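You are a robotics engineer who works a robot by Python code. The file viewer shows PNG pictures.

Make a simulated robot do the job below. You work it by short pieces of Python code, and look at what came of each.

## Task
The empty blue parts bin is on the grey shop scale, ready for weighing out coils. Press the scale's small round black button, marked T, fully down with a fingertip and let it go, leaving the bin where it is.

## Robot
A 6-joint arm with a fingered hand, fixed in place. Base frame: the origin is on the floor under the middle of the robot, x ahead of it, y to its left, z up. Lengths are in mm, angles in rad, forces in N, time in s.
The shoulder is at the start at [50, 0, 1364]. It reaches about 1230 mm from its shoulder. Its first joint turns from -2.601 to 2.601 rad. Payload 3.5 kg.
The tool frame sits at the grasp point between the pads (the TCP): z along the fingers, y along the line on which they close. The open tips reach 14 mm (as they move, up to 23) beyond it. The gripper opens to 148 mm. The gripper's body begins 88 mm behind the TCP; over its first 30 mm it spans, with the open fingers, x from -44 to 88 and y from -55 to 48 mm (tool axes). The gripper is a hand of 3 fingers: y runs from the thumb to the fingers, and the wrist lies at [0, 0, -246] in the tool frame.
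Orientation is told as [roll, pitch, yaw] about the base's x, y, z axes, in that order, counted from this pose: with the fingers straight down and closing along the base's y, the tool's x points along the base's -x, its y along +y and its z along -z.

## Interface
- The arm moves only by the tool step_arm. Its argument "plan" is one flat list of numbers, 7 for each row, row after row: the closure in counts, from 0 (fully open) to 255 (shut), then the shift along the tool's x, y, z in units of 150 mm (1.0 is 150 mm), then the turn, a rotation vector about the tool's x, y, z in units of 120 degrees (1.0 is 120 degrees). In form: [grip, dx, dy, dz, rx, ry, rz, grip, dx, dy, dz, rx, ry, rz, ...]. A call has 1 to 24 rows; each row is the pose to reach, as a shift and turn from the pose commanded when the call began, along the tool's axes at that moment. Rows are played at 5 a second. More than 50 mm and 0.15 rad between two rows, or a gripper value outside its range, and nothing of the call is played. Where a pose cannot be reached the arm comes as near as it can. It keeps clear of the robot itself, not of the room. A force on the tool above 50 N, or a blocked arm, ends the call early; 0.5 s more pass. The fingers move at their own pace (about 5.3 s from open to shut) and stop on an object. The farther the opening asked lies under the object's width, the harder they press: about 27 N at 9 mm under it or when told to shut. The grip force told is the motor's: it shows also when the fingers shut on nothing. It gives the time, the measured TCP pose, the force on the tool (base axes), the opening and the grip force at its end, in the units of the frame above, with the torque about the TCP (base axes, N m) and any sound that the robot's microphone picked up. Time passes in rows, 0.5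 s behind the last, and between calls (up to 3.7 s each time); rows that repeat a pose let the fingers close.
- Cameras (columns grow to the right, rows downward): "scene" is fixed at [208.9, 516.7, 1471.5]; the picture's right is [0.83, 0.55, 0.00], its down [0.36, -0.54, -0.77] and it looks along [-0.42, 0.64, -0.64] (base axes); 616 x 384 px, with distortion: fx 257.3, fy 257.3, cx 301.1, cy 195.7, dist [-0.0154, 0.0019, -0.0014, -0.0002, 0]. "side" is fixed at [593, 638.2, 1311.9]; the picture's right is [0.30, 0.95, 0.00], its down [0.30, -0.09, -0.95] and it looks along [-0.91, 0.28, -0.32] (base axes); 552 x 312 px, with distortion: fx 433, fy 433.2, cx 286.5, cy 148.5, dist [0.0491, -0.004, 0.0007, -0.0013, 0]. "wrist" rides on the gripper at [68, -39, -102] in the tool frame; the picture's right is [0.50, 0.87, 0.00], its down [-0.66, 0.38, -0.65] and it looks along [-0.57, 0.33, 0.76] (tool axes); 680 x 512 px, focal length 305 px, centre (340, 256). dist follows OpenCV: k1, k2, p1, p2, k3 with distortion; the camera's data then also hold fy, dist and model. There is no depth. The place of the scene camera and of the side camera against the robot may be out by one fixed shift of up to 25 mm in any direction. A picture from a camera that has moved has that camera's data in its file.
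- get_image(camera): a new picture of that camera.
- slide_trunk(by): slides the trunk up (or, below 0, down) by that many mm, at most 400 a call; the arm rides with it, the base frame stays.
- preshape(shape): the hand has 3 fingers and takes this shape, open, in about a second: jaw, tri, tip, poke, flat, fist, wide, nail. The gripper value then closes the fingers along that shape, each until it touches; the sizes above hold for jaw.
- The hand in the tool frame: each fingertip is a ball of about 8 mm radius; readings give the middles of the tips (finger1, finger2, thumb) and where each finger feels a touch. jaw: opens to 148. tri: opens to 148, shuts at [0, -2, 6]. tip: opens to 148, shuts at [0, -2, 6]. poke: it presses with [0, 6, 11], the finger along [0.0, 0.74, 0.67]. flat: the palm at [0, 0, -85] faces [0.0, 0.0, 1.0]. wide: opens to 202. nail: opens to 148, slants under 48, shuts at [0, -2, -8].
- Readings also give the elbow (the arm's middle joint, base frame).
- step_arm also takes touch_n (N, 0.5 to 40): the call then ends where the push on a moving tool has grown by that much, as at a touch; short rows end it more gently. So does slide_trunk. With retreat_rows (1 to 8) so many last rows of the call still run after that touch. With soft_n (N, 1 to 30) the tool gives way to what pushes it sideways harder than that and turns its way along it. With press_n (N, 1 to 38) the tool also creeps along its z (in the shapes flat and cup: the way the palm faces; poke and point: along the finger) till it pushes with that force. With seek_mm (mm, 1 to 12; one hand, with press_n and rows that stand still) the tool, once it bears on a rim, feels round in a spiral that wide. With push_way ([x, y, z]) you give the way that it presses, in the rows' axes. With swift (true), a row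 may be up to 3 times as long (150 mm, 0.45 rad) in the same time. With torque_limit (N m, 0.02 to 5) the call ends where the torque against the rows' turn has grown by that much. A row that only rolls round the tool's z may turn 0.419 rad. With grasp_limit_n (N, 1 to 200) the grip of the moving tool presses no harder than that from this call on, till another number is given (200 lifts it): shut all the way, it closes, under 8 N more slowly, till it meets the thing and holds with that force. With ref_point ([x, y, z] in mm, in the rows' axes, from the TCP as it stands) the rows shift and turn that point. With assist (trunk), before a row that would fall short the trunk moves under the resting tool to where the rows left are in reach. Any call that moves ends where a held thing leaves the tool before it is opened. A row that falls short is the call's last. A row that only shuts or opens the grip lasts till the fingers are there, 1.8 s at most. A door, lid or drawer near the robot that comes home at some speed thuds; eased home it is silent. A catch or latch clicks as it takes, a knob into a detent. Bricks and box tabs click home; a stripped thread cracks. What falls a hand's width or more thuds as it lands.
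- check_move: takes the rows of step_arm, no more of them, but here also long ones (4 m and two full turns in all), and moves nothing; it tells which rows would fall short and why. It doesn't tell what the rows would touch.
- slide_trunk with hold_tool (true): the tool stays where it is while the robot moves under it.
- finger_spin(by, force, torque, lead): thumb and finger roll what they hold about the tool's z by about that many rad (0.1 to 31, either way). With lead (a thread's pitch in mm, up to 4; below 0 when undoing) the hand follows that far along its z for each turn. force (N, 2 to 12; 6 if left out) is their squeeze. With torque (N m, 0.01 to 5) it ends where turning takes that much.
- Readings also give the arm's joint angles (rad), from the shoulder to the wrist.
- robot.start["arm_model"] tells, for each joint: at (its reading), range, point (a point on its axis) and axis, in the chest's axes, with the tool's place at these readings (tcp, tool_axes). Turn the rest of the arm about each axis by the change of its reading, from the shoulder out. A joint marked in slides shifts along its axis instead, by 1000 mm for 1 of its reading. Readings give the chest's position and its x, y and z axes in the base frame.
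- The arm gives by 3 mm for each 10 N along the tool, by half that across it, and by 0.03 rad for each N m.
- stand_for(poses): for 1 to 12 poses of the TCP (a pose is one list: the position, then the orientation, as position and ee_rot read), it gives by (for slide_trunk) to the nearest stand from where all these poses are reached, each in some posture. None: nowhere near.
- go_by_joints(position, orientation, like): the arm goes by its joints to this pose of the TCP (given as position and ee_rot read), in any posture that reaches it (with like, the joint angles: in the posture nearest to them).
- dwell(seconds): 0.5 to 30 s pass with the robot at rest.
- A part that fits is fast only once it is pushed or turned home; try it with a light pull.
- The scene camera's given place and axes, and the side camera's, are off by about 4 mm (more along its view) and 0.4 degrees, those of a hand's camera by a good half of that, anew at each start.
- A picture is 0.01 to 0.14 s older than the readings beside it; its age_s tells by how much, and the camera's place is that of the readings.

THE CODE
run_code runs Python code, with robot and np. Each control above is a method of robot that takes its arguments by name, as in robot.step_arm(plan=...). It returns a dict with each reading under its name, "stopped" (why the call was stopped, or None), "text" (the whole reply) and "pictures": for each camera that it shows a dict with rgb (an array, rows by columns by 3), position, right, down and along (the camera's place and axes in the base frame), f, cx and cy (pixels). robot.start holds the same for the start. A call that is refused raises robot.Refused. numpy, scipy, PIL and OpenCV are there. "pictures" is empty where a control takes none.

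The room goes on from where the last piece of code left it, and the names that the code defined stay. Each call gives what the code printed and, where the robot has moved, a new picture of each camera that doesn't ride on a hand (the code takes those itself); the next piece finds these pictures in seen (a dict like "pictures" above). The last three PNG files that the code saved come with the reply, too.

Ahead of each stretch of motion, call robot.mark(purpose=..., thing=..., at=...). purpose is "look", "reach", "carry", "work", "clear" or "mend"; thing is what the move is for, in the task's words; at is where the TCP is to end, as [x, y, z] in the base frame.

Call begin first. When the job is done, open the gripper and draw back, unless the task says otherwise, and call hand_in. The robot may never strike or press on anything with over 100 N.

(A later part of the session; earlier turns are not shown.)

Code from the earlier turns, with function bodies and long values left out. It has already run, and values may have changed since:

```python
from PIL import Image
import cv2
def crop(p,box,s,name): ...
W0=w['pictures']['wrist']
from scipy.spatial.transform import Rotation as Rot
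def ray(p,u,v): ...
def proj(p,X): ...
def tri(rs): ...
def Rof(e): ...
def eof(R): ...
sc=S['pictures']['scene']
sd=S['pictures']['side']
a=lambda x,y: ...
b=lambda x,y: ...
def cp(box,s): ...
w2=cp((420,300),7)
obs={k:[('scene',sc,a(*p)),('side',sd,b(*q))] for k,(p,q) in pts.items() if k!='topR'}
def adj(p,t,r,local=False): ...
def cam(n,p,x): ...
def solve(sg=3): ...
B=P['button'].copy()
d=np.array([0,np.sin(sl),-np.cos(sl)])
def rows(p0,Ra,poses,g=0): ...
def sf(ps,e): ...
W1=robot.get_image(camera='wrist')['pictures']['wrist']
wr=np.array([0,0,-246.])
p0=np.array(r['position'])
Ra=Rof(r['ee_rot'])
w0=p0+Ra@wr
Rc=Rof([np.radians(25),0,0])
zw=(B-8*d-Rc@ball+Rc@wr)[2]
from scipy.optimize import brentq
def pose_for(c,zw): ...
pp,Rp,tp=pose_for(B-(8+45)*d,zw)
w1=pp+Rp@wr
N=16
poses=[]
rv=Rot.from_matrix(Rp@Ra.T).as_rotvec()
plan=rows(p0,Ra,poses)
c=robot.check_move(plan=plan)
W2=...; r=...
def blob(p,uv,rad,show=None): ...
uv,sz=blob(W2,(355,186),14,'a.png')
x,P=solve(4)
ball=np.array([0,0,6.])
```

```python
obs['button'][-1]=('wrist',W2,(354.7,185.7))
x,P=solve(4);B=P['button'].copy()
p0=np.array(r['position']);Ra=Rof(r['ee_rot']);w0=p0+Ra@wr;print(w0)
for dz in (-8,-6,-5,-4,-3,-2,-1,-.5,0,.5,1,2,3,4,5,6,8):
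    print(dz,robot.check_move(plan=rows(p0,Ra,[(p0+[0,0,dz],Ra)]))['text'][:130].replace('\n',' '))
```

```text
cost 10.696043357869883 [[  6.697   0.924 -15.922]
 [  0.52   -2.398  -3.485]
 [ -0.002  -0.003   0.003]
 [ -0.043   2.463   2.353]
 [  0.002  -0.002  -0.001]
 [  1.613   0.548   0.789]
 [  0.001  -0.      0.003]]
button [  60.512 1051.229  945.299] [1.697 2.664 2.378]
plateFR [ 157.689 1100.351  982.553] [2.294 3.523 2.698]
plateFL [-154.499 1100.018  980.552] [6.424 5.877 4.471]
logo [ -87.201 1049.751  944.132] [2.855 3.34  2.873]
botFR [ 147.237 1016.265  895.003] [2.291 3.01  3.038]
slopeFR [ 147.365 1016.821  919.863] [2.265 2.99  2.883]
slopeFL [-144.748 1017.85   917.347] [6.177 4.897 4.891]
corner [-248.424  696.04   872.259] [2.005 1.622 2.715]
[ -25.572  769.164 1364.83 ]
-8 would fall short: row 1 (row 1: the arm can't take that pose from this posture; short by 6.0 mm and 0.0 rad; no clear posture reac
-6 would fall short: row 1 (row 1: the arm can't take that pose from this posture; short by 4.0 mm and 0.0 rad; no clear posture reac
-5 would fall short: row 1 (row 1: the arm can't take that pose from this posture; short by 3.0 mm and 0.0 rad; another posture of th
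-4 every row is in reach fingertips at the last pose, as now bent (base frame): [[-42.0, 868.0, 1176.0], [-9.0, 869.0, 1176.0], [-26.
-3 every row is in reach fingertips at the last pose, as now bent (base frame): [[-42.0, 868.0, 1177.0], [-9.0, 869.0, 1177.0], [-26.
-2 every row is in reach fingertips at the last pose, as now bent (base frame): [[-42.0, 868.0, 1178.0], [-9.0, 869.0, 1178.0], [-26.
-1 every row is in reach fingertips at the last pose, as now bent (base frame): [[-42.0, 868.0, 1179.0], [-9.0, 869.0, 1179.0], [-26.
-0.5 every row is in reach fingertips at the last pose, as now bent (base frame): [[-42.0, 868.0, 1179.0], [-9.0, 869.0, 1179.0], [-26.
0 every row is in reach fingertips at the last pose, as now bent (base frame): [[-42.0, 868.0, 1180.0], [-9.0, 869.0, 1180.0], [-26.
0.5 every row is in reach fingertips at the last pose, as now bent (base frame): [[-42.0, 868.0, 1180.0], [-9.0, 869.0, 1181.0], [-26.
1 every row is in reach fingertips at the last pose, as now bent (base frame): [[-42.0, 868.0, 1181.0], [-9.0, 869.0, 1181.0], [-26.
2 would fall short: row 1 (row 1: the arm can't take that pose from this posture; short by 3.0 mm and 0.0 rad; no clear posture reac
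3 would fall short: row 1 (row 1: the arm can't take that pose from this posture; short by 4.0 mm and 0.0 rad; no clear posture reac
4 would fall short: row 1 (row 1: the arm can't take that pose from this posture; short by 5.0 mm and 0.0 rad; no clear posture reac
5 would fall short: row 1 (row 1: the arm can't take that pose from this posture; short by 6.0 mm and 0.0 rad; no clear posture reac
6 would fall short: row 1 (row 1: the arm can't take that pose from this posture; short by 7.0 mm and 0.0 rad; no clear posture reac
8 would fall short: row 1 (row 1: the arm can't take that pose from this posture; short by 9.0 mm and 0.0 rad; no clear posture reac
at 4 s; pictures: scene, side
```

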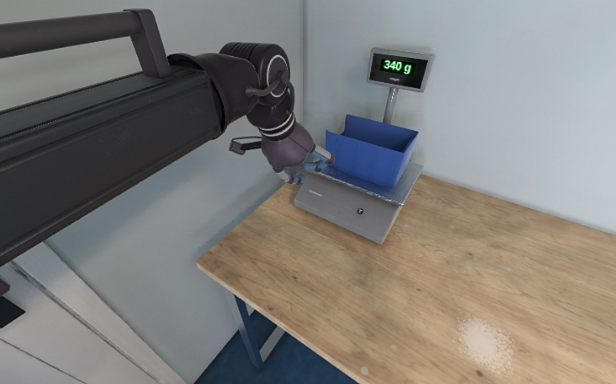

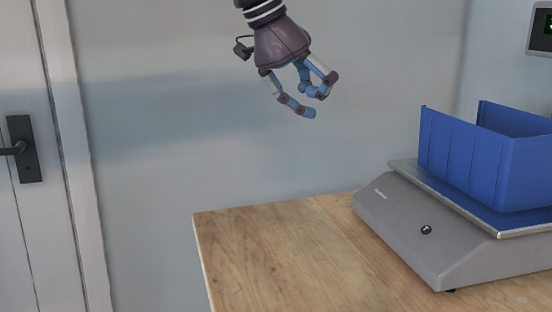

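```python
def ok(pl): return robot.check_move(plan=pl)['text'].startswith('every row')
def centre(p0,Ra,p,Rb,guess=0.,n=6):
    f=lambda dz: ok(rows(p0,Ra,[(p+[0,0,dz],Rb)]))
    for g in (guess,guess-2,guess+2,guess-4,guess+4):
        if f(g):break
    else: return None
    out=[]
    for sg in(-1,1):
        lo,hi=g,g+sg*7
        for _ in range(n):
            m=(lo+hi)/2
            if f(m):lo=m
            else:hi=m
        out.append((lo+hi)/2)
    return np.mean(out),out[1]-out[0]
zw=(B-8*d-Rc@ball+Rc@wr)[2]
pp,Rp,tp=pose_for(B-(8+45)*d,zw)
w1=pp+Rp@wr;w1[2]=w0[2]
rv=Rot.from_matrix(Rp@Ra.T).as_rotvec()
def path(s):
    Rb=Rot.from_rotvec(rv*s).as_matrix()@Ra
    return w0+(w1-w0)*s-Rb@wr,Rb
ss=[0,.33,.66,1];cs=[centre(p0,Ra,*path(s),guess=-1.5) for s in ss];print(cs,zw,pp)
```

```text
[(np.float64(-1.4453125), 6.34375), (np.float64(-2.921875), 5.796875), (np.float64(-3.5234375), 4.375), (np.float64(-5.390625), 2.296875)] 1180.4732015503357 [  60.512 1019.208  994.775]
at 4 s; pictures: scene, side
```

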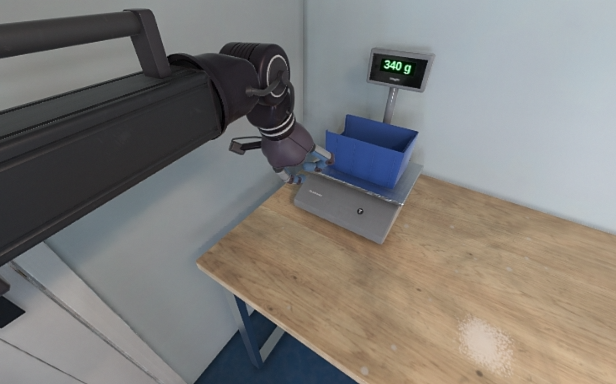

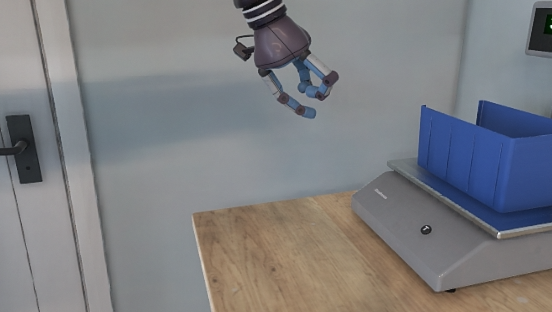

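```python
def centre_seq(p0,Ra,poses,guess=0.,n=5):
    done=[];info=[]
    for p,Rb in poses:
        f=lambda dz: ok(rows(p0,Ra,done+[(p+[0,0,dz],Rb)]))
        for g in (guess,guess-2,guess+2,guess-4,guess+4):
            if f(g):break
        else:
            print('fail',len(done));return done,info
        out=[]
        for sg in(-1,1):
            lo,hi=g,g+sg*6.4
            for _ in range(n):
                m=(lo+hi)/2
                if f(m):lo=m
                else:hi=m
            out.append((lo+hi)/2)
        guess=float(np.mean(out));info.append((round(guess,2),round(out[1]-out[0],2)))
        done.append((p+[0,0,guess],Rb))
    return done,info
import time;t0=time.time()
ss=[.06,.22,.42,.62,.80,.94,1]
poses,info=centre_seq(p0,Ra,[path(s) for s in ss],-1.5);print(info,time.time()-t0)
```

```text
[(-1.5, 5.8), (-2.7, 5.8), (-2.4, 6.0), (-3.0, 6.2), (-2.2, 6.2), (-2.6, 6.2), (-3.1, 6.4)] 9.476190567016602
at 4 s; pictures: scene, side
```

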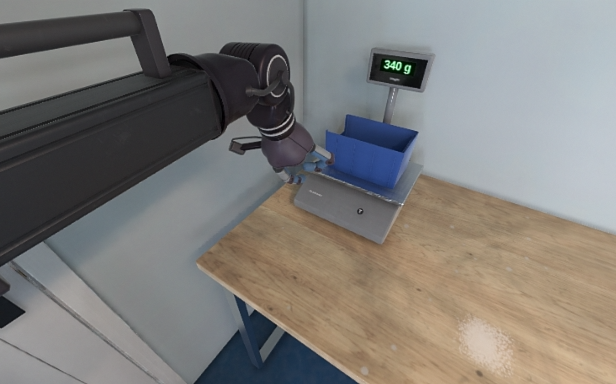

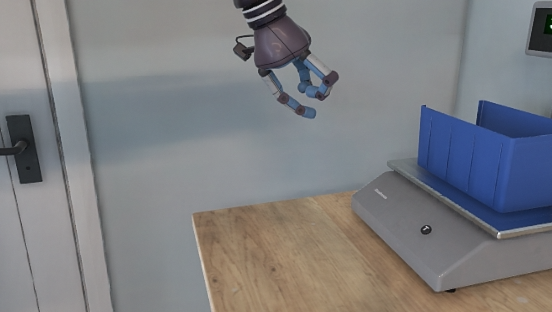

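```python
poses=[(path(s)[0]+[0,0,-1.7-1.3*s],path(s)[1]) for s in ss]
plan=rows(p0,Ra,poses);assert ok(plan)
robot.mark(purpose='reach',thing="the scale's black T button",at=[float(v) for v in pp])
r=robot.step_arm(plan=plan);print(r['text']);print(poses[-1][0],eof(poses[-1][1]))
W3=robot.get_image(camera='wrist')['pictures']['wrist'];r3=r
Image.fromarray(W3['rgb']).save('w.png')
print(np.array(r['position'])+Rof(r['ee_rot'])@wr, proj(cam('wrist',W3,x),B))
```

```text
t: 6.6
position: [61.7, 1017.5, 1179.4]
ee_rot: [0.718, -0.005, 0.004]
wrist_force: [0.6, -0.1, -0.1]
torque: [0.02, 0.02, 0.03]
opening: 0.4
gripper_force: 0.0
shape: poke
fingertips: [[15.7, 8.3, -32.2], [-16.9, 10.2, -31.8], [-0.3, 0.7, 5.9]]
joint angles: [-1.559, 0.0, 0.208, 0.208, 0.007, -0.852, -0.021]
elbow: [60.3, 756.9, 1364.7]
joints allow a turn about the tool's z of: [2.967, -2.967]
trunk travel left (down, up): [-879.0, 91.0]
chest position: [-0.9, 0.3, 1364.8]
chest axes: [[1.0, 0.0, 0.0001], [0.0, 1.0, -0.0002], [-0.0001, 0.0002, 1.0]]
[  60.512 1019.208 1176.132] [0.715 0.    0.   ]
[  61.421  855.659 1364.666] [192.466  14.009]
at 7 s; pictures: scene, side, w.png
```

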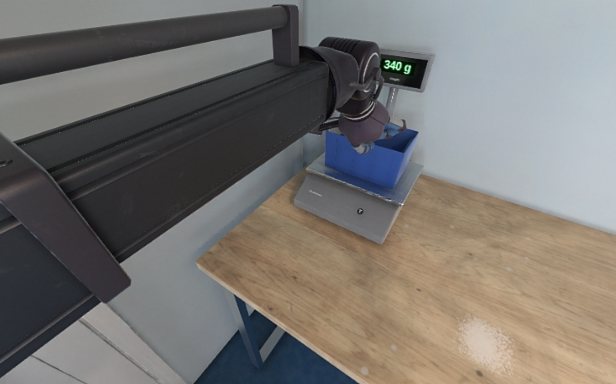

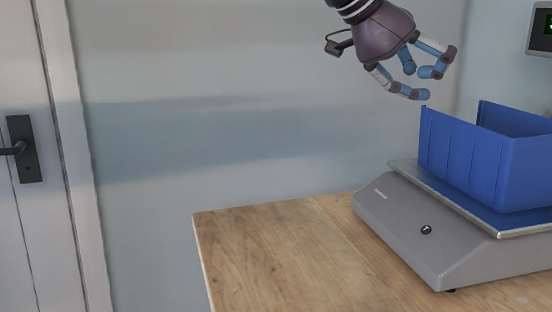

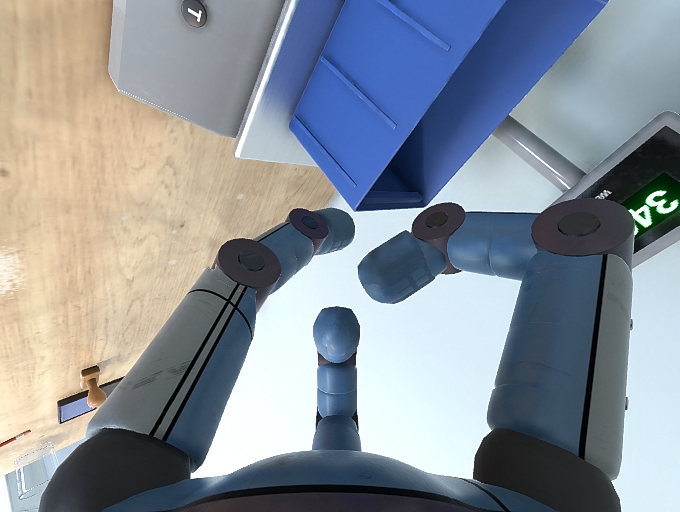

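```python
robot.mark(purpose='reach',thing="the scale's black T button",at=[float(v) for v in pp])
r=robot.slide_trunk(by=-184.5);print(r['text'])
W4=robot.get_image(camera='wrist')['pictures']['wrist'];r4=r
Image.fromarray(W4['rgb']).save('w.png')
uv=proj(cam('wrist',W4,x),B);print(uv)
u,v=int(uv[0]),int(uv[1])
crop(W3,(170,0,220,50),12,'a.png')
crop(W4,(u-30,v-30,u+30,v+30),12,'b.png');print(u-30,v-30)
```

```text
t: 9.2
position: [61.7, 1018.2, 994.6]
ee_rot: [0.718, -0.005, 0.004]
wrist_force: [-0.4, -0.3, 0.2]
torque: [0.0, 0.03, -0.01]
opening: 0.4
gripper_force: 0.1
shape: poke
fingertips: [[15.7, 8.3, -32.2], [-16.9, 10.2, -31.8], [-0.3, 0.7, 5.9]]
joint angles: [-1.557, 0.0, 0.208, 0.208, 0.009, -0.852, -0.023]
elbow: [60.6, 757.7, 1180.5]
trunk travel left (down, up): [-695.0, 275.0]
chest position: [-0.8, 1.1, 1180.0]
chest axes: [[1.0, 0.0, 0.0001], [0.0, 1.0, -0.0002], [-0.0001, 0.0002, 1.0]]
[325.31 166.76]
295 136
at 9 s; pictures: scene, side, w.png, a.png, b.png
```

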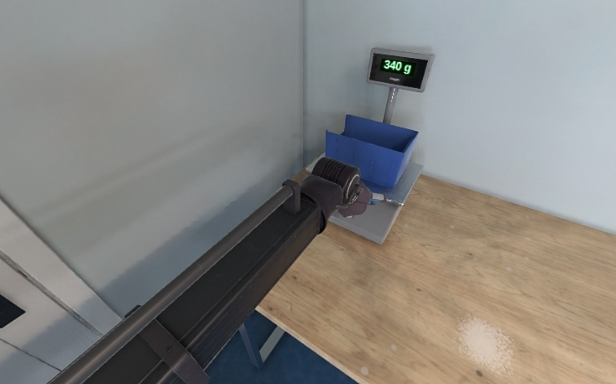

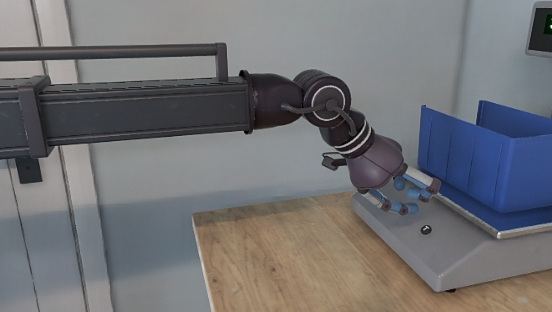

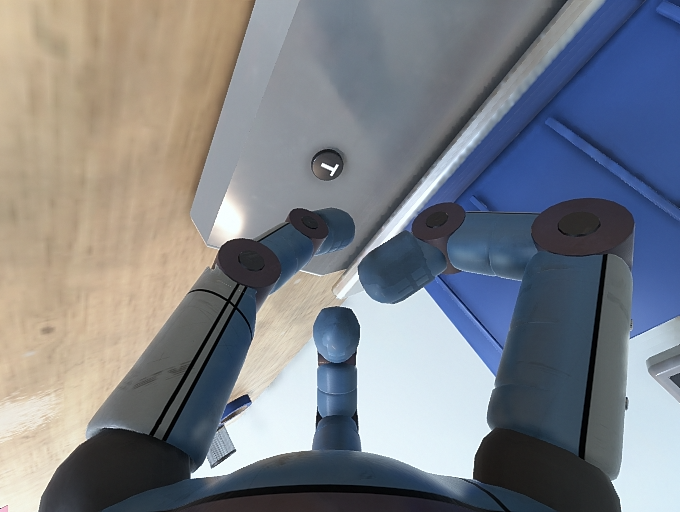

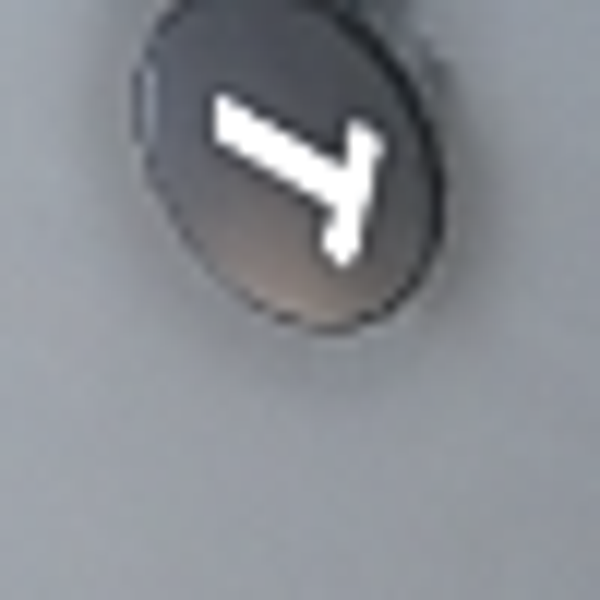

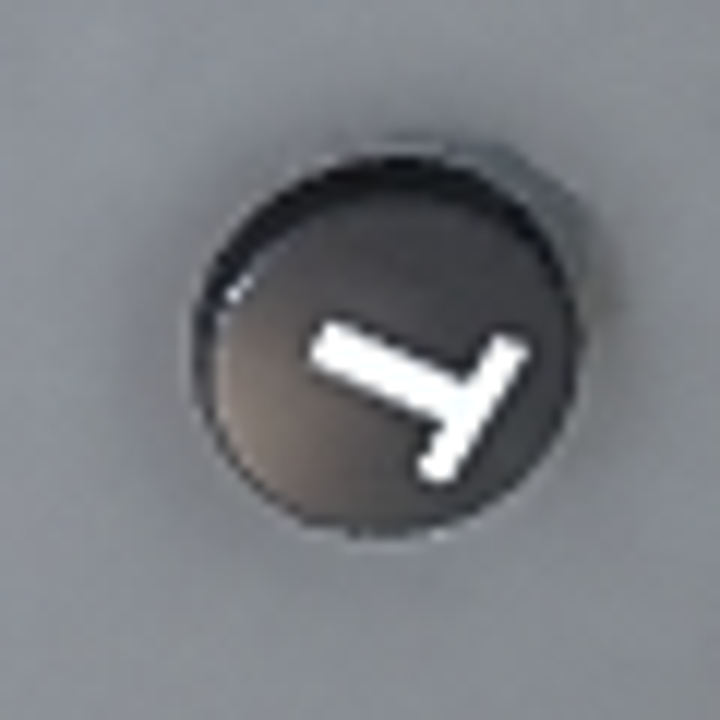

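```python
obs['button']=[('scene',sc,a(482,485)),('side',sd,b(431,441)),('wrist',W0,w2(486,497)),('wrist',W2,cp((280,160),8)(603,216)),('wrist',W3,cp((170,0),12)(293,161)),('wrist',W4,cp((295,136),12)(405,380))]
x,P=solve(4)
for n,p,uv in obs['button']:print(n,proj(cam(n,p,x),P['button'])-uv)
print('wrist only',tri([ray(cam(n,p,x),*uv) for n,p,uv in obs['button'][2:]]),tri([ray(cam(n,p,x),*uv) for n,p,uv in obs['button'][4:]]))
p0=np.array(r['position']);Ra=Rof(r['ee_rot'])
tip=p0+Ra@np.array(r['fingertips'][2])
print(tip,proj(cam('side',sd,x),tip),proj(cam('wrist',W4,x),tip))
def over(p,pc,Xs,box,s,name):
    im=np.array(Image.fromarray(np.asarray(p['rgb'])).crop(box).resize(((box[2]-box[0])*s,(box[3]-box[1])*s),Image.BICUBIC))
    for X,rad in Xs:
        uv=proj(pc,X);z=np.dot(X-pc['position'],pc['along'])
        c=(int((uv[0]-box[0]+.5)*s),int((uv[1]-box[1]+.5)*s))
        cv2.circle(im,c,int(rad*pc['f']/z*s),(255,0,0),1);cv2.circle(im,c,2,(255,0,0),-1)
    Image.fromarray(im).save(name)
over(seen['side'],cam('side',sd,x),[(tip,8),(P['button'],8.5)],(370,170,460,250),10,'a.png')
over(W4,cam('wrist',W4,x),[(p0+Ra@np.array(t),8) for t in r['fingertips']]+[(P['button'],8.5)],(270,135,440,375),4,'b.png')
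```

```text
cost 13.090661864870963 [[  5.925   1.344 -16.285]
 [  0.59   -2.342  -3.753]
 [ -0.002  -0.003   0.005]
 [ -0.169   2.438   2.595]
 [  0.002  -0.002  -0.   ]
 [  1.053   0.929   0.601]
 [  0.001   0.002   0.002]]
button [  59.487 1050.938  947.343] [1.497 1.668 1.36 ]
plateFR [ 156.322 1100.813  982.549] [2.055 2.609 1.932]
plateFL [-155.833 1100.105  980.34 ] [6.35  5.332 4.144]
logo [ -88.451 1049.867  943.939] [2.742 2.594 2.255]
botFR [ 146.011 1016.691  894.98 ] [2.072 2.357 2.169]
slopeFR [ 146.141 1017.228  919.858] [2.049 2.326 2.068]
slopeFL [-145.911 1017.89   917.175] [6.111 4.495 4.539]
corner [-248.748  695.967  872.35 ] [1.75  1.498 2.41 ]
scene [-0.059 -0.103]
side [ 0.086 -0.041]
wrist [-0.168  0.312]
wrist [ 0.359 -0.668]
wrist [-0.209  0.239]
wrist [-0.007  0.004]
wrist only (array([  59.749, 1051.308,  946.946]), [np.float64(0.5780382909728846), np.float64(0.938979519721579), np.float64(0.3637030212972452), np.float64(0.09460947984334547)]) (array([  59.39 , 1050.994,  947.335]), [np.float64(0.11558581120213827), np.float64(0.11558581120222498)])
[  62.002 1022.61   990.619] [414.069 206.706] [337.036 231.568]
at 9 s; pictures: a.png, b.png
```

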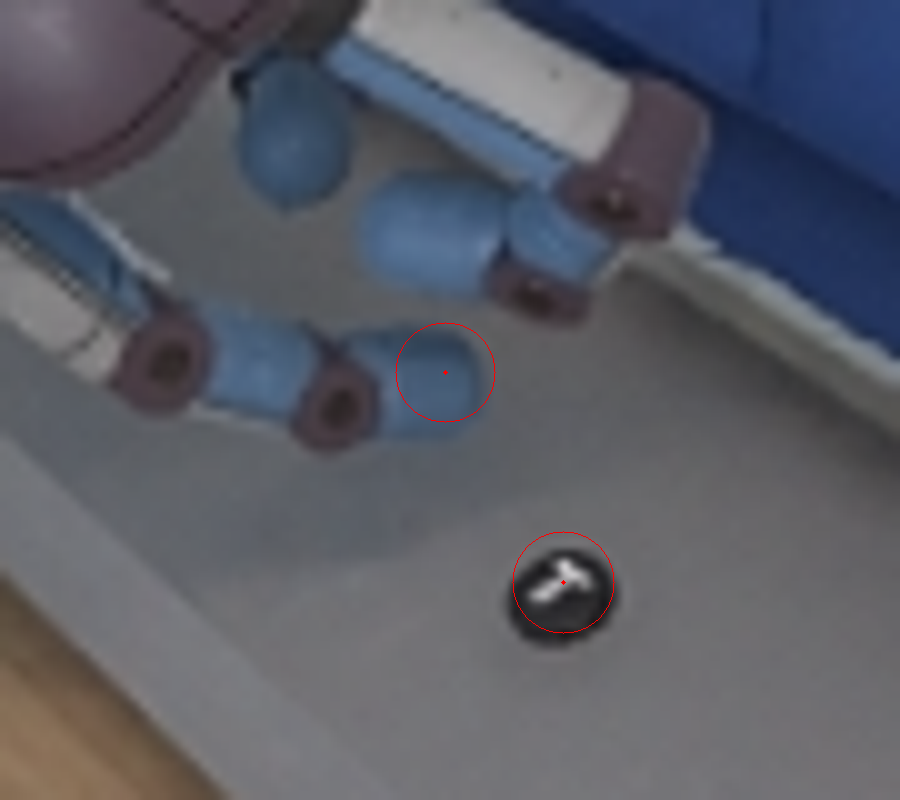

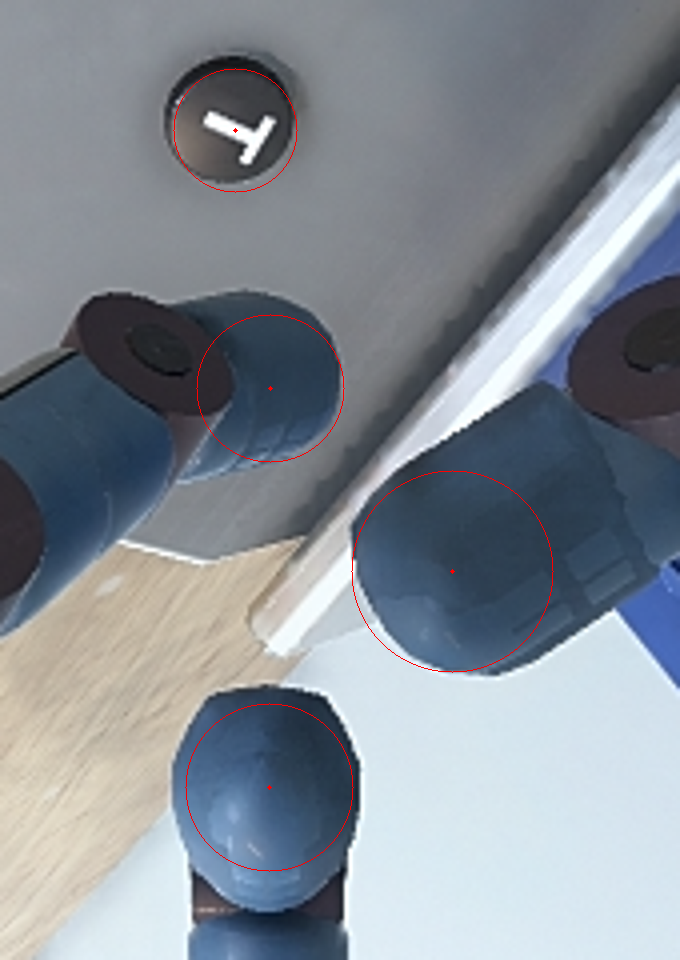

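```python
B=P['button'].copy();ball=np.array([0,-.2,6.])
zw=(p0+Ra@wr)[2]
c0=p0+Ra@ball;s0=-(c0-B)@d-8;lat=c0-(B-(8+s0)*d);print(zw,s0,lat)
def pose_at(c):
    g=lambda t:Rot.from_rotvec([t,0,0]).as_matrix()@Ra
    t=brentq(lambda t:(c+g(t)@(wr-ball))[2]-zw,-.6,.7)
    return c-g(t)@ball,g(t)
so=[41,36.5,32,27,22,17.5,13,9.5,6.5,4,2.3,1,0,-1,-2,-3,-4,-5,-6,-7,-8,-9]
poses=[pose_at(B-(8+s)*d+lat*np.clip((s-13)/(s0-13),0,1)) for s in so]
print(centre(p0,Ra,p0,Ra))
_,info=centre_seq(p0,Ra,poses,0);print(info)
print(poses[-1][0],eof(poses[-1][1]))
```

```text
1179.8659406743147 43.469156227352045 [ 2.221 -1.666 -1.041]
(np.float64(-0.2734375), 6.78125)
[(0.4, 7.8), (0.8, 8.6), (1.3, 8.8), (0.3, 6.6), (1.1, 7.0), (1.6, 8.0), (1.6, 8.6), (1.5, 8.8), (1.5, 8.2), (0.9, 7.4), (0.7, 7.0), (0.4, 6.8), (0.0, 6.6), (-0.5, 6.8), (-0.3, 6.6), (-0.9, 6.6), (-0.6, 6.4), (-0.7, 6.4), (-0.4, 6.4), (0.0, 6.6), (-0.6, 6.6), (-0.2, 6.2)]
[  59.479 1049.384  952.125] [ 0.388 -0.003  0.005]
at 9 s; pictures: scene, side
```

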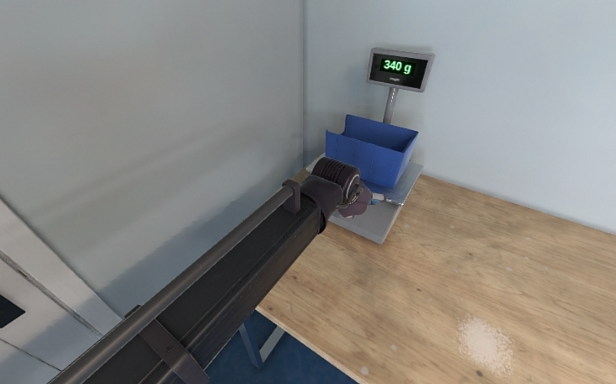

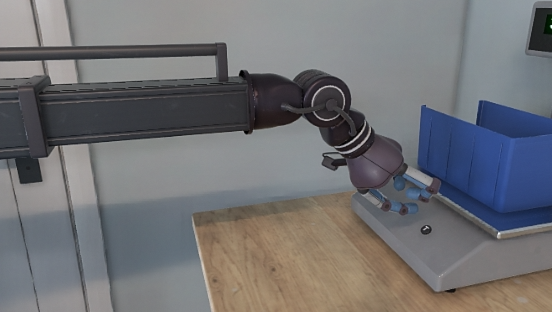

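```python
so=[40,33,24,16,10.5,8]
poses=[pose_at(B-(8+s)*d+lat*np.clip((s-13)/(s0-13),0,1)) for s in so]
plan=rows(p0,Ra,poses);assert ok(plan)
robot.mark(purpose='reach',thing="the scale's black T button",at=[float(v) for v in poses[-1][0]])
r=robot.step_arm(plan=plan);print(r['text']);print(poses[-1][0],eof(poses[-1][1]))
def look():
    global p0,Ra,Wn,Sn
    p0=np.array(r['position']);Ra=Rof(r['ee_rot'])
    Wn=robot.get_image(camera='wrist')['pictures']['wrist'];Sn=robot.get_image(camera='side')['pictures']['side']
    c0=p0+Ra@(ball+np.array(r['fingertips'][2])-[-.3,.7,5.9]);s0=-(c0-B)@d-8;print('gap',s0,'lat',c0-(B-(8+s0)*d))
    over(Sn,cam('side',sd,x),[(c0,8),(B,8.5)],(370,170,460,250),10,'a.png')
    over(Wn,cam('wrist',Wn,x),[(c0,8),(B,8.5),(c0+d*(s0+8),1)],(280,160,400,280),7,'b.png')
look()
```

```text
t: 10.8
position: [60.1, 1038.1, 967.9]
ee_rot: [0.523, -0.003, 0.003]
wrist_force: [0.3, 0.3, -0.1]
torque: [0.01, 0.02, -0.01]
opening: 0.4
gripper_force: 0.0
shape: poke
fingertips: [[15.7, 8.3, -32.2], [-16.9, 10.2, -31.8], [-0.3, 0.7, 5.9]]
joint angles: [-1.56, 0.0, 0.237, 0.237, 0.005, -1.047, -0.016]
elbow: [60.4, 816.6, 1180.1]
joints allow a turn about the tool's z of: [2.967, -2.967]
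trunk travel left (down, up): [-695.0, 275.0]
chest position: [-0.8, 1.1, 1180.1]
chest axes: [[1.0, 0.0, 0.0], [0.0, 1.0, -0.0002], [0.0, 0.0002, 1.0]]
[  59.479 1039.658  966.221] [ 0.519 -0.004  0.005]
gap 10.247355233803678 lat [ 0.621 -0.344 -0.215]
at 11 s; pictures: scene, side, a.png, b.png
```

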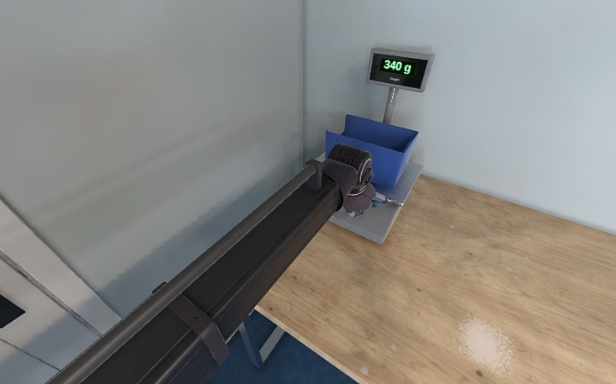

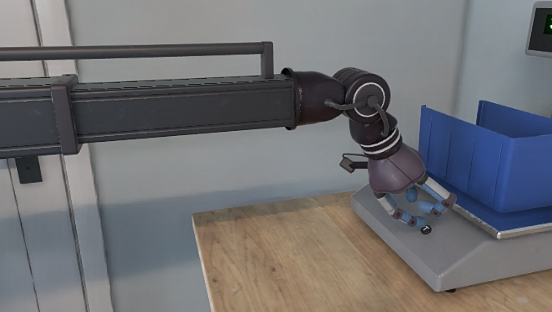

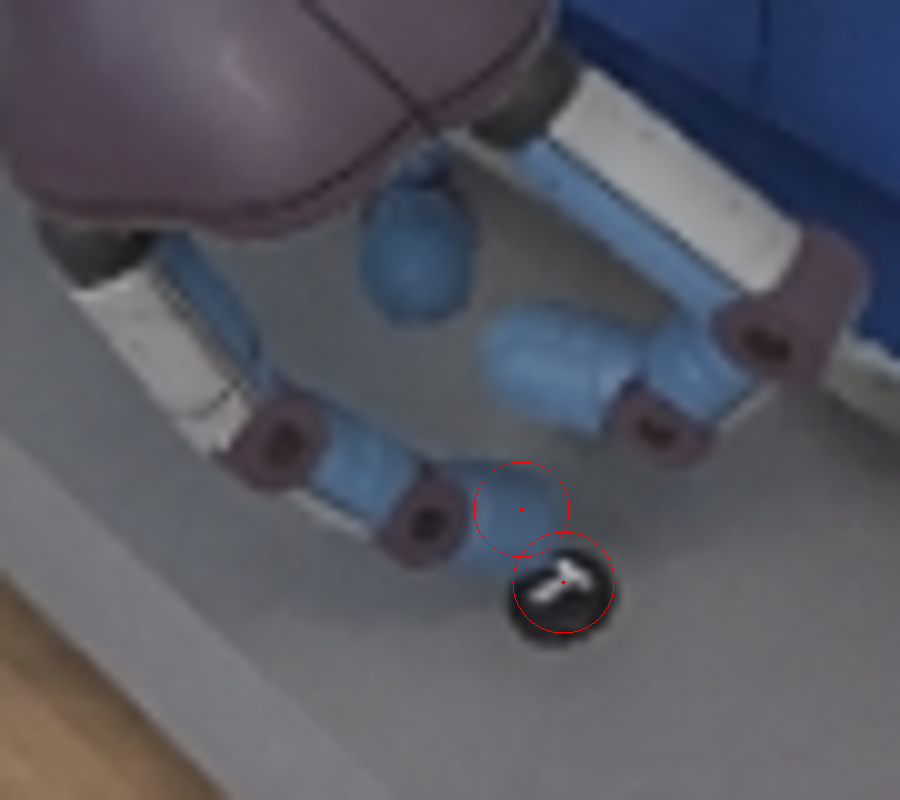

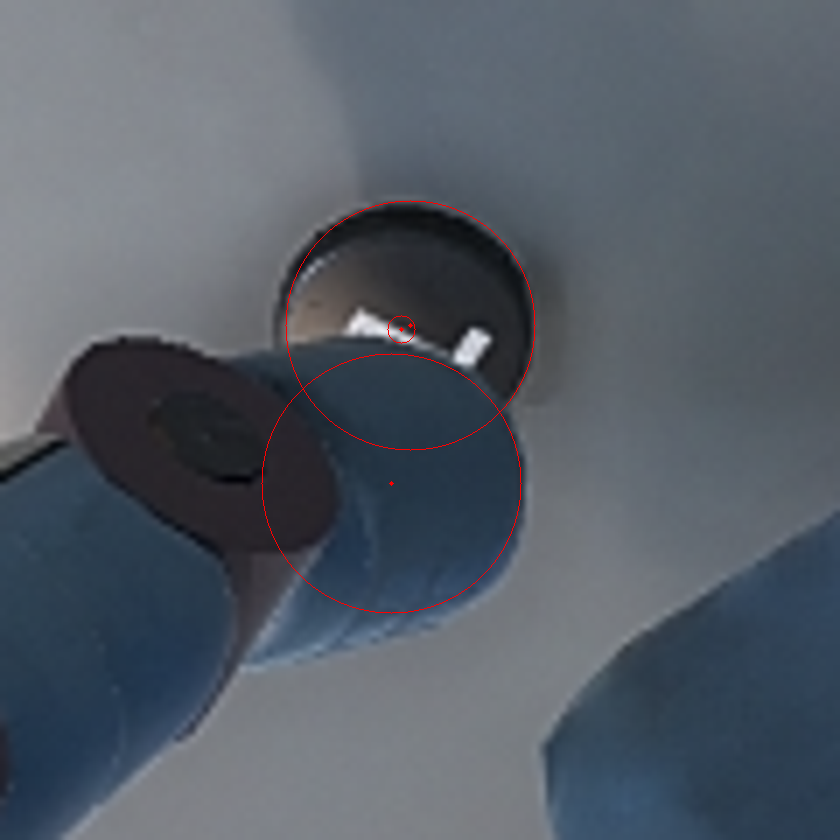

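```python
zw=(p0+Ra@wr)[2];c0=p0+Ra@ball
dep=[2,4.5,6.5,8,9.2,10.2,11.2,12.2,13.2,14.2,15.2,16.2,17.2,18.2,19.2,20.2,21.2]
poses=[pose_at(c0+d*s+np.array([0,.5,.3])*min(1,s/6)) for s in dep]
cz=centre(p0,Ra,p0,Ra);print(cz)
plan=rows(p0,Ra,poses);assert ok(plan)
robot.mark(purpose='work',thing="the scale's black T button",at=[float(v) for v in poses[9][0]])
r=robot.step_arm(plan=plan,touch_n=8);print(r['text'])
look()
crop(robot.get_image(camera='scene')['pictures']['scene'],(350,35,450,105),6,'c.png')
```

```text
(np.float64(-0.875), 6.453125)
t: 13.8
position: [57.2, 1045.9, 955.3]
ee_rot: [0.412, 0.0, 0.004]
wrist_force: [-0.8, -1.5, 7.4]
torque: [0.0, 0.04, 0.05]
opening: 0.4
gripper_force: 0.0
shape: poke
fingertips: [[15.7, 8.3, -32.2], [-16.9, 10.2, -31.8], [-0.5, 3.0, 5.0]]
touch: [-, -, [0.1, 3.6, 13.9]]
joint angles: [-1.562, 0.0, 0.253, 0.253, 0.005, -1.159, -0.016]
elbow: [58.2, 846.6, 1183.0]
joints allow a turn about the tool's z of: [2.967, -2.967]
trunk travel left (down, up): [-695.0, 275.0]
chest position: [0.3, -0.3, 1180.3]
chest axes: [[1.0, 0.0001, 0.0002], [-0.0001, 1.0, 0.0006], [-0.0002, -0.0006, 1.0]]
heard: click
stopped in row 13: the force on the tool changed by as much as was asked; the commanded pose now lies on the row's line, as far along as the tool got
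gap -3.934637841880403 lat [-2.102  1.084  0.677]
at 14 s; pictures: scene, side, a.png, b.png, c.png
```

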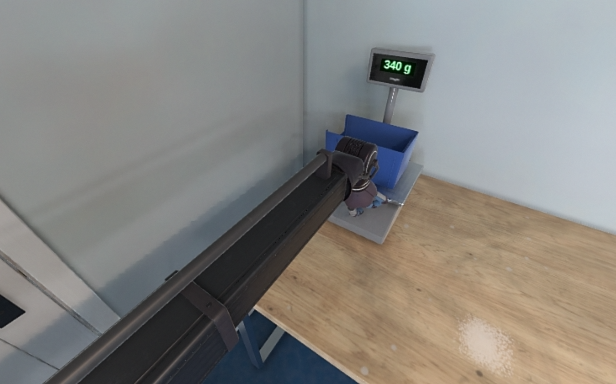

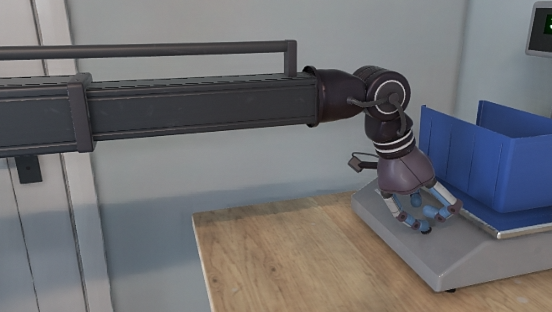

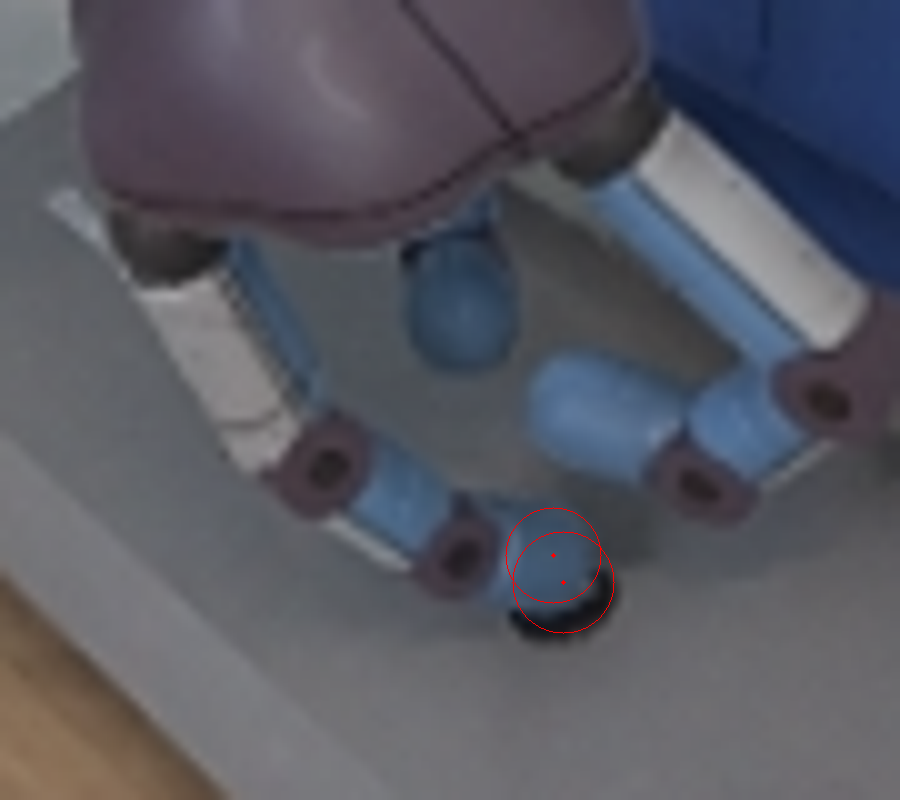

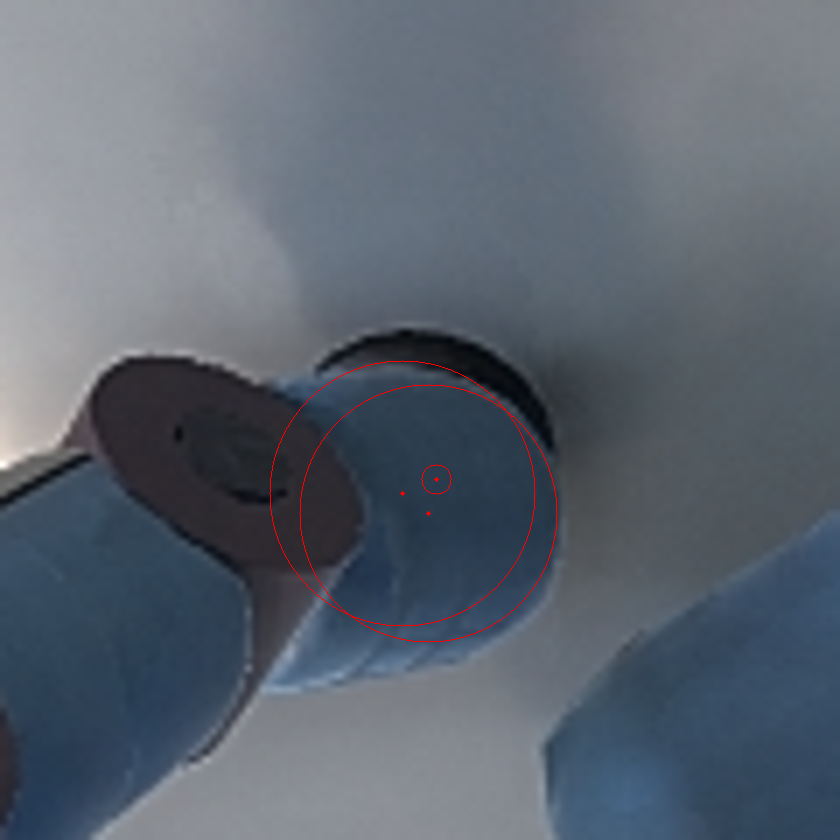

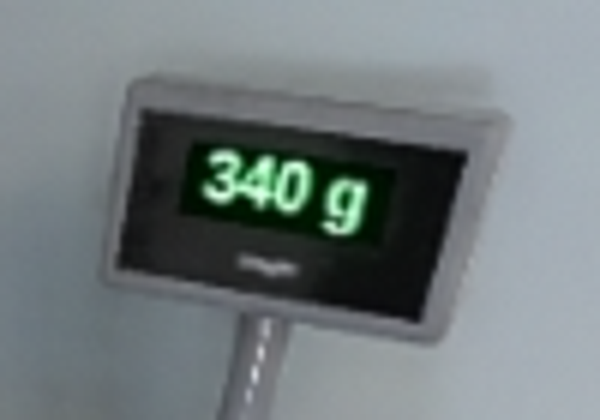

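```python
def enh(p,box,s):
    im=np.array(Image.fromarray(np.asarray(p['rgb'])).crop(box).resize(((box[2]-box[0])*s,(box[3]-box[1])*s),Image.BICUBIC)).astype(float)
    return (255*np.clip(im/140,0,1)**.7).astype(np.uint8)
Image.fromarray(enh(Wn,(310,195,370,245),15)).save('a.png')
Image.fromarray(np.hstack([enh(sd,(412,215,440,243),18),enh(Sn,(412,215,440,243),18)])).save('b.png')
```

```text
at 14 s; pictures: a.png, b.png
```

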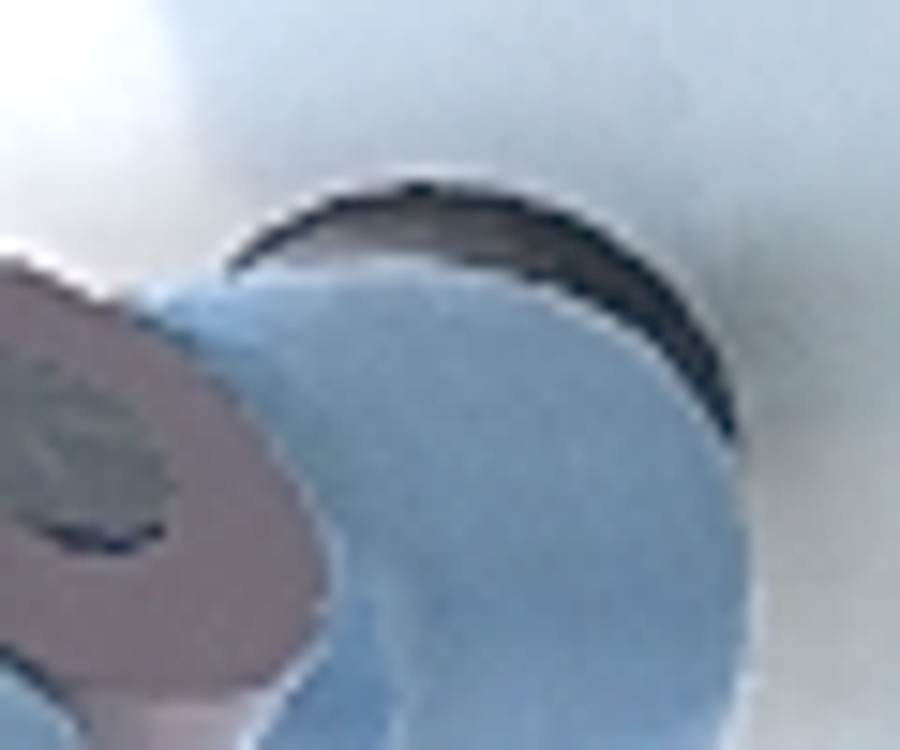

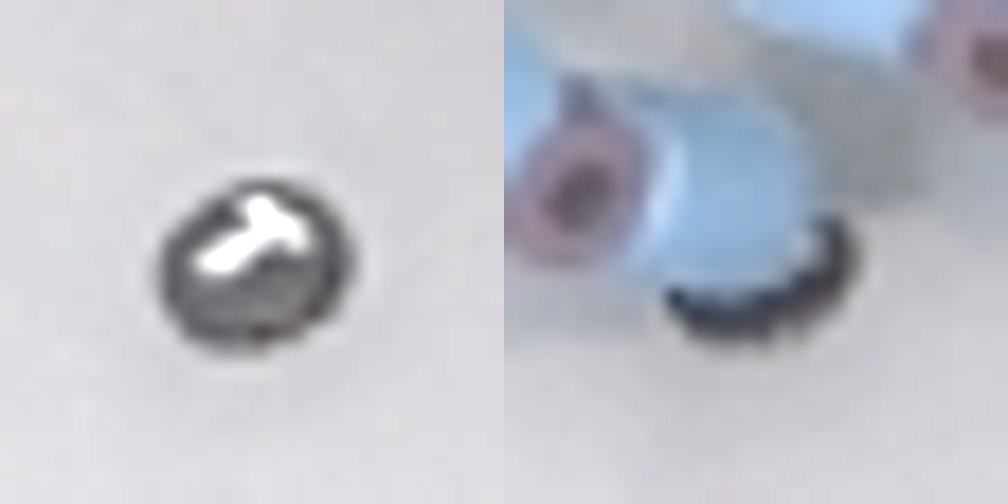

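```python
zw=(p0+Ra@wr)[2];c0=p0+Ra@ball
back=[3,9,18,30,45,62,80,97,111,120,124]
poses=[pose_at(c0-d*s) for s in back]
cz=centre(p0,Ra,p0,Ra);print(cz)
_,info=centre_seq(p0,Ra,poses,cz[0]);print(info)
# lower edge of the band is the steadier one
lo=np.array([m-w/2+3.2 for m,w in info]);fit=np.polyval(np.polyfit(back,lo,1),back);print(lo,fit)
poses=[(p+[0,0,z],Rb) for (p,Rb),z in zip(poses,fit)]
plan=rows(p0,Ra,poses);assert ok(plan) and abs(fit[0])<2
robot.mark(purpose='clear',thing="the scale's black T button",at=[float(v) for v in poses[-1][0]])
r=robot.step_arm(plan=plan);print(r['text'])
Wn=robot.get_image(camera='wrist')['pictures']['wrist'];Sn=robot.get_image(camera='side')['pictures']['side'];Cn=robot.get_image(camera='scene')['pictures']['scene']
Image.fromarray(Wn['rgb']).save('a.png')
Image.fromarray(np.hstack([enh(sd,(412,215,440,243),18),enh(Sn,(412,215,440,243),18)])).save('b.png')
crop(Cn,(350,35,450,105),6,'c.png')
```

```text
(np.float64(-0.21875), 6.234375)
[(-1.12, np.float64(7.6)), (-0.82, 6.8), (0.18, 5.8), (0.08, 6.0), (0.88, 6.6), (0.88, 6.6), (0.78, 6.8), (0.38, 7.0), (0.78, 7.4), (-0.52, 9.6), (-0.72, 9.8)]
[-1.72 -1.02  0.48  0.28  0.78  0.78  0.58  0.08  0.28 -2.12 -2.42] [ 0.008 -0.029 -0.084 -0.158 -0.251 -0.356 -0.467 -0.572 -0.658 -0.714
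 -0.739]
t: 16.5
position: [57.8, 977.7, 1057.9]
ee_rot: [1.05, -0.002, 0.001]
wrist_force: [-0.2, -0.2, -0.6]
torque: [0.01, 0.04, 0.02]
opening: 0.4
gripper_force: 0.0
shape: poke
fingertips: [[15.7, 8.3, -32.2], [-16.9, 10.2, -31.8], [-0.5, 0.2, 6.0]]
joint angles: [-1.559, 0.0, 0.162, 0.162, 0.023, -0.522, -0.03]
elbow: [58.5, 663.4, 1178.2]
joints allow a turn about the tool's z of: [2.967, -2.967]
trunk travel left (down, up): [-695.0, 275.0]
chest position: [1.2, 0.2, 1180.9]
chest axes: [[1.0, 0.0, 0.0001], [0.0, 1.0, -0.0001], [-0.0001, 0.0001, 1.0]]
at 17 s; pictures: scene, side, a.png, b.png, c.png
```

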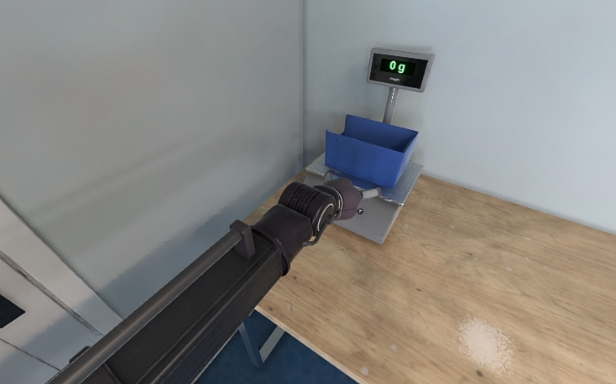

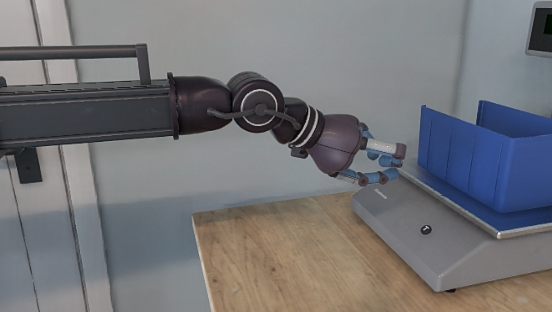

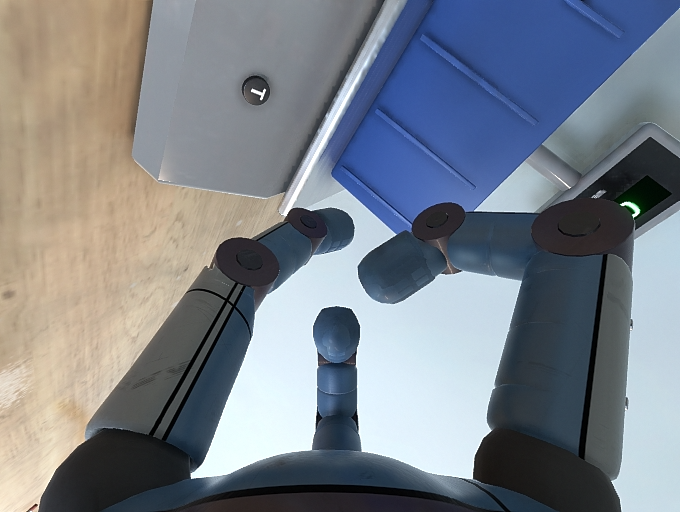

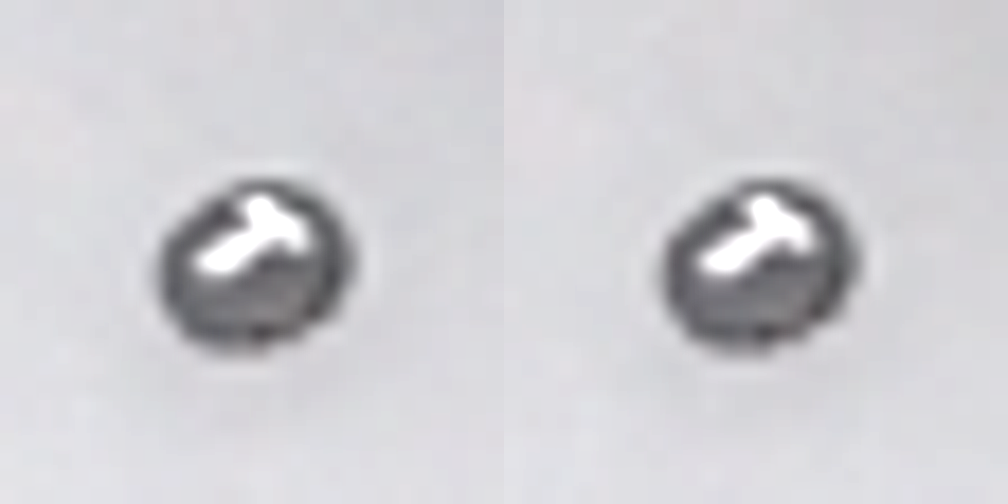

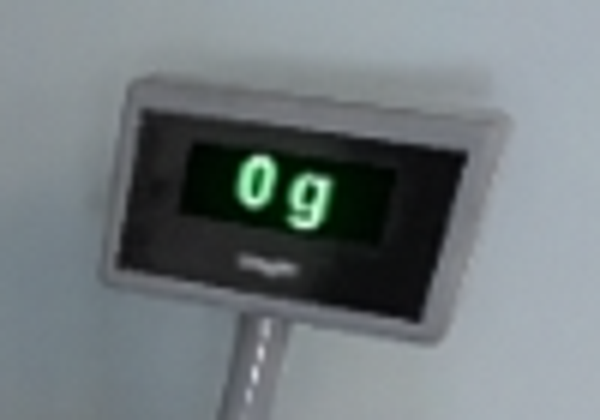

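```python
robot.mark(purpose='clear',thing="the scale's black T button",at=[float(v) for v in r['position']])
r=robot.preshape(shape='jaw');print(r['text'])
```

```text
t: 17.4
position: [57.8, 977.8, 1057.9]
ee_rot: [1.05, -0.001, 0.001]
wrist_force: [0.3, 0.3, -0.3]
torque: [0.02, -0.01, 0.03]
opening: 146.4
gripper_force: 0.1
shape: jaw
fingertips: [[70.2, 39.6, 5.9], [-68.9, 39.6, 6.6], [0.3, -81.0, 6.7]]
joint angles: [-1.559, 0.0, 0.162, 0.162, 0.023, -0.522, -0.03]
elbow: [58.5, 663.4, 1178.2]
trunk travel left (down, up): [-695.0, 275.0]
chest position: [1.2, 0.2, 1180.9]
chest axes: [[1.0, 0.0, 0.0001], [0.0, 1.0, -0.0002], [-0.0001, 0.0002, 1.0]]
at 17 s; pictures: scene, side
```

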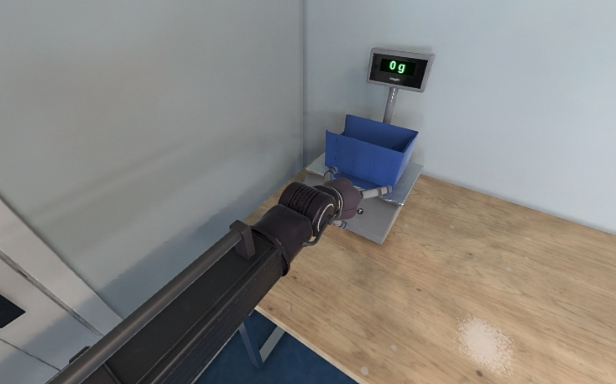

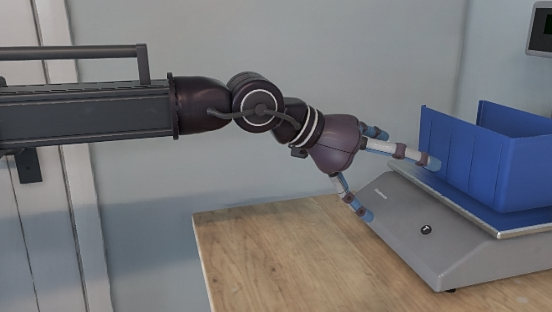

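Request:
hand_in()

```text
Handed in.
```

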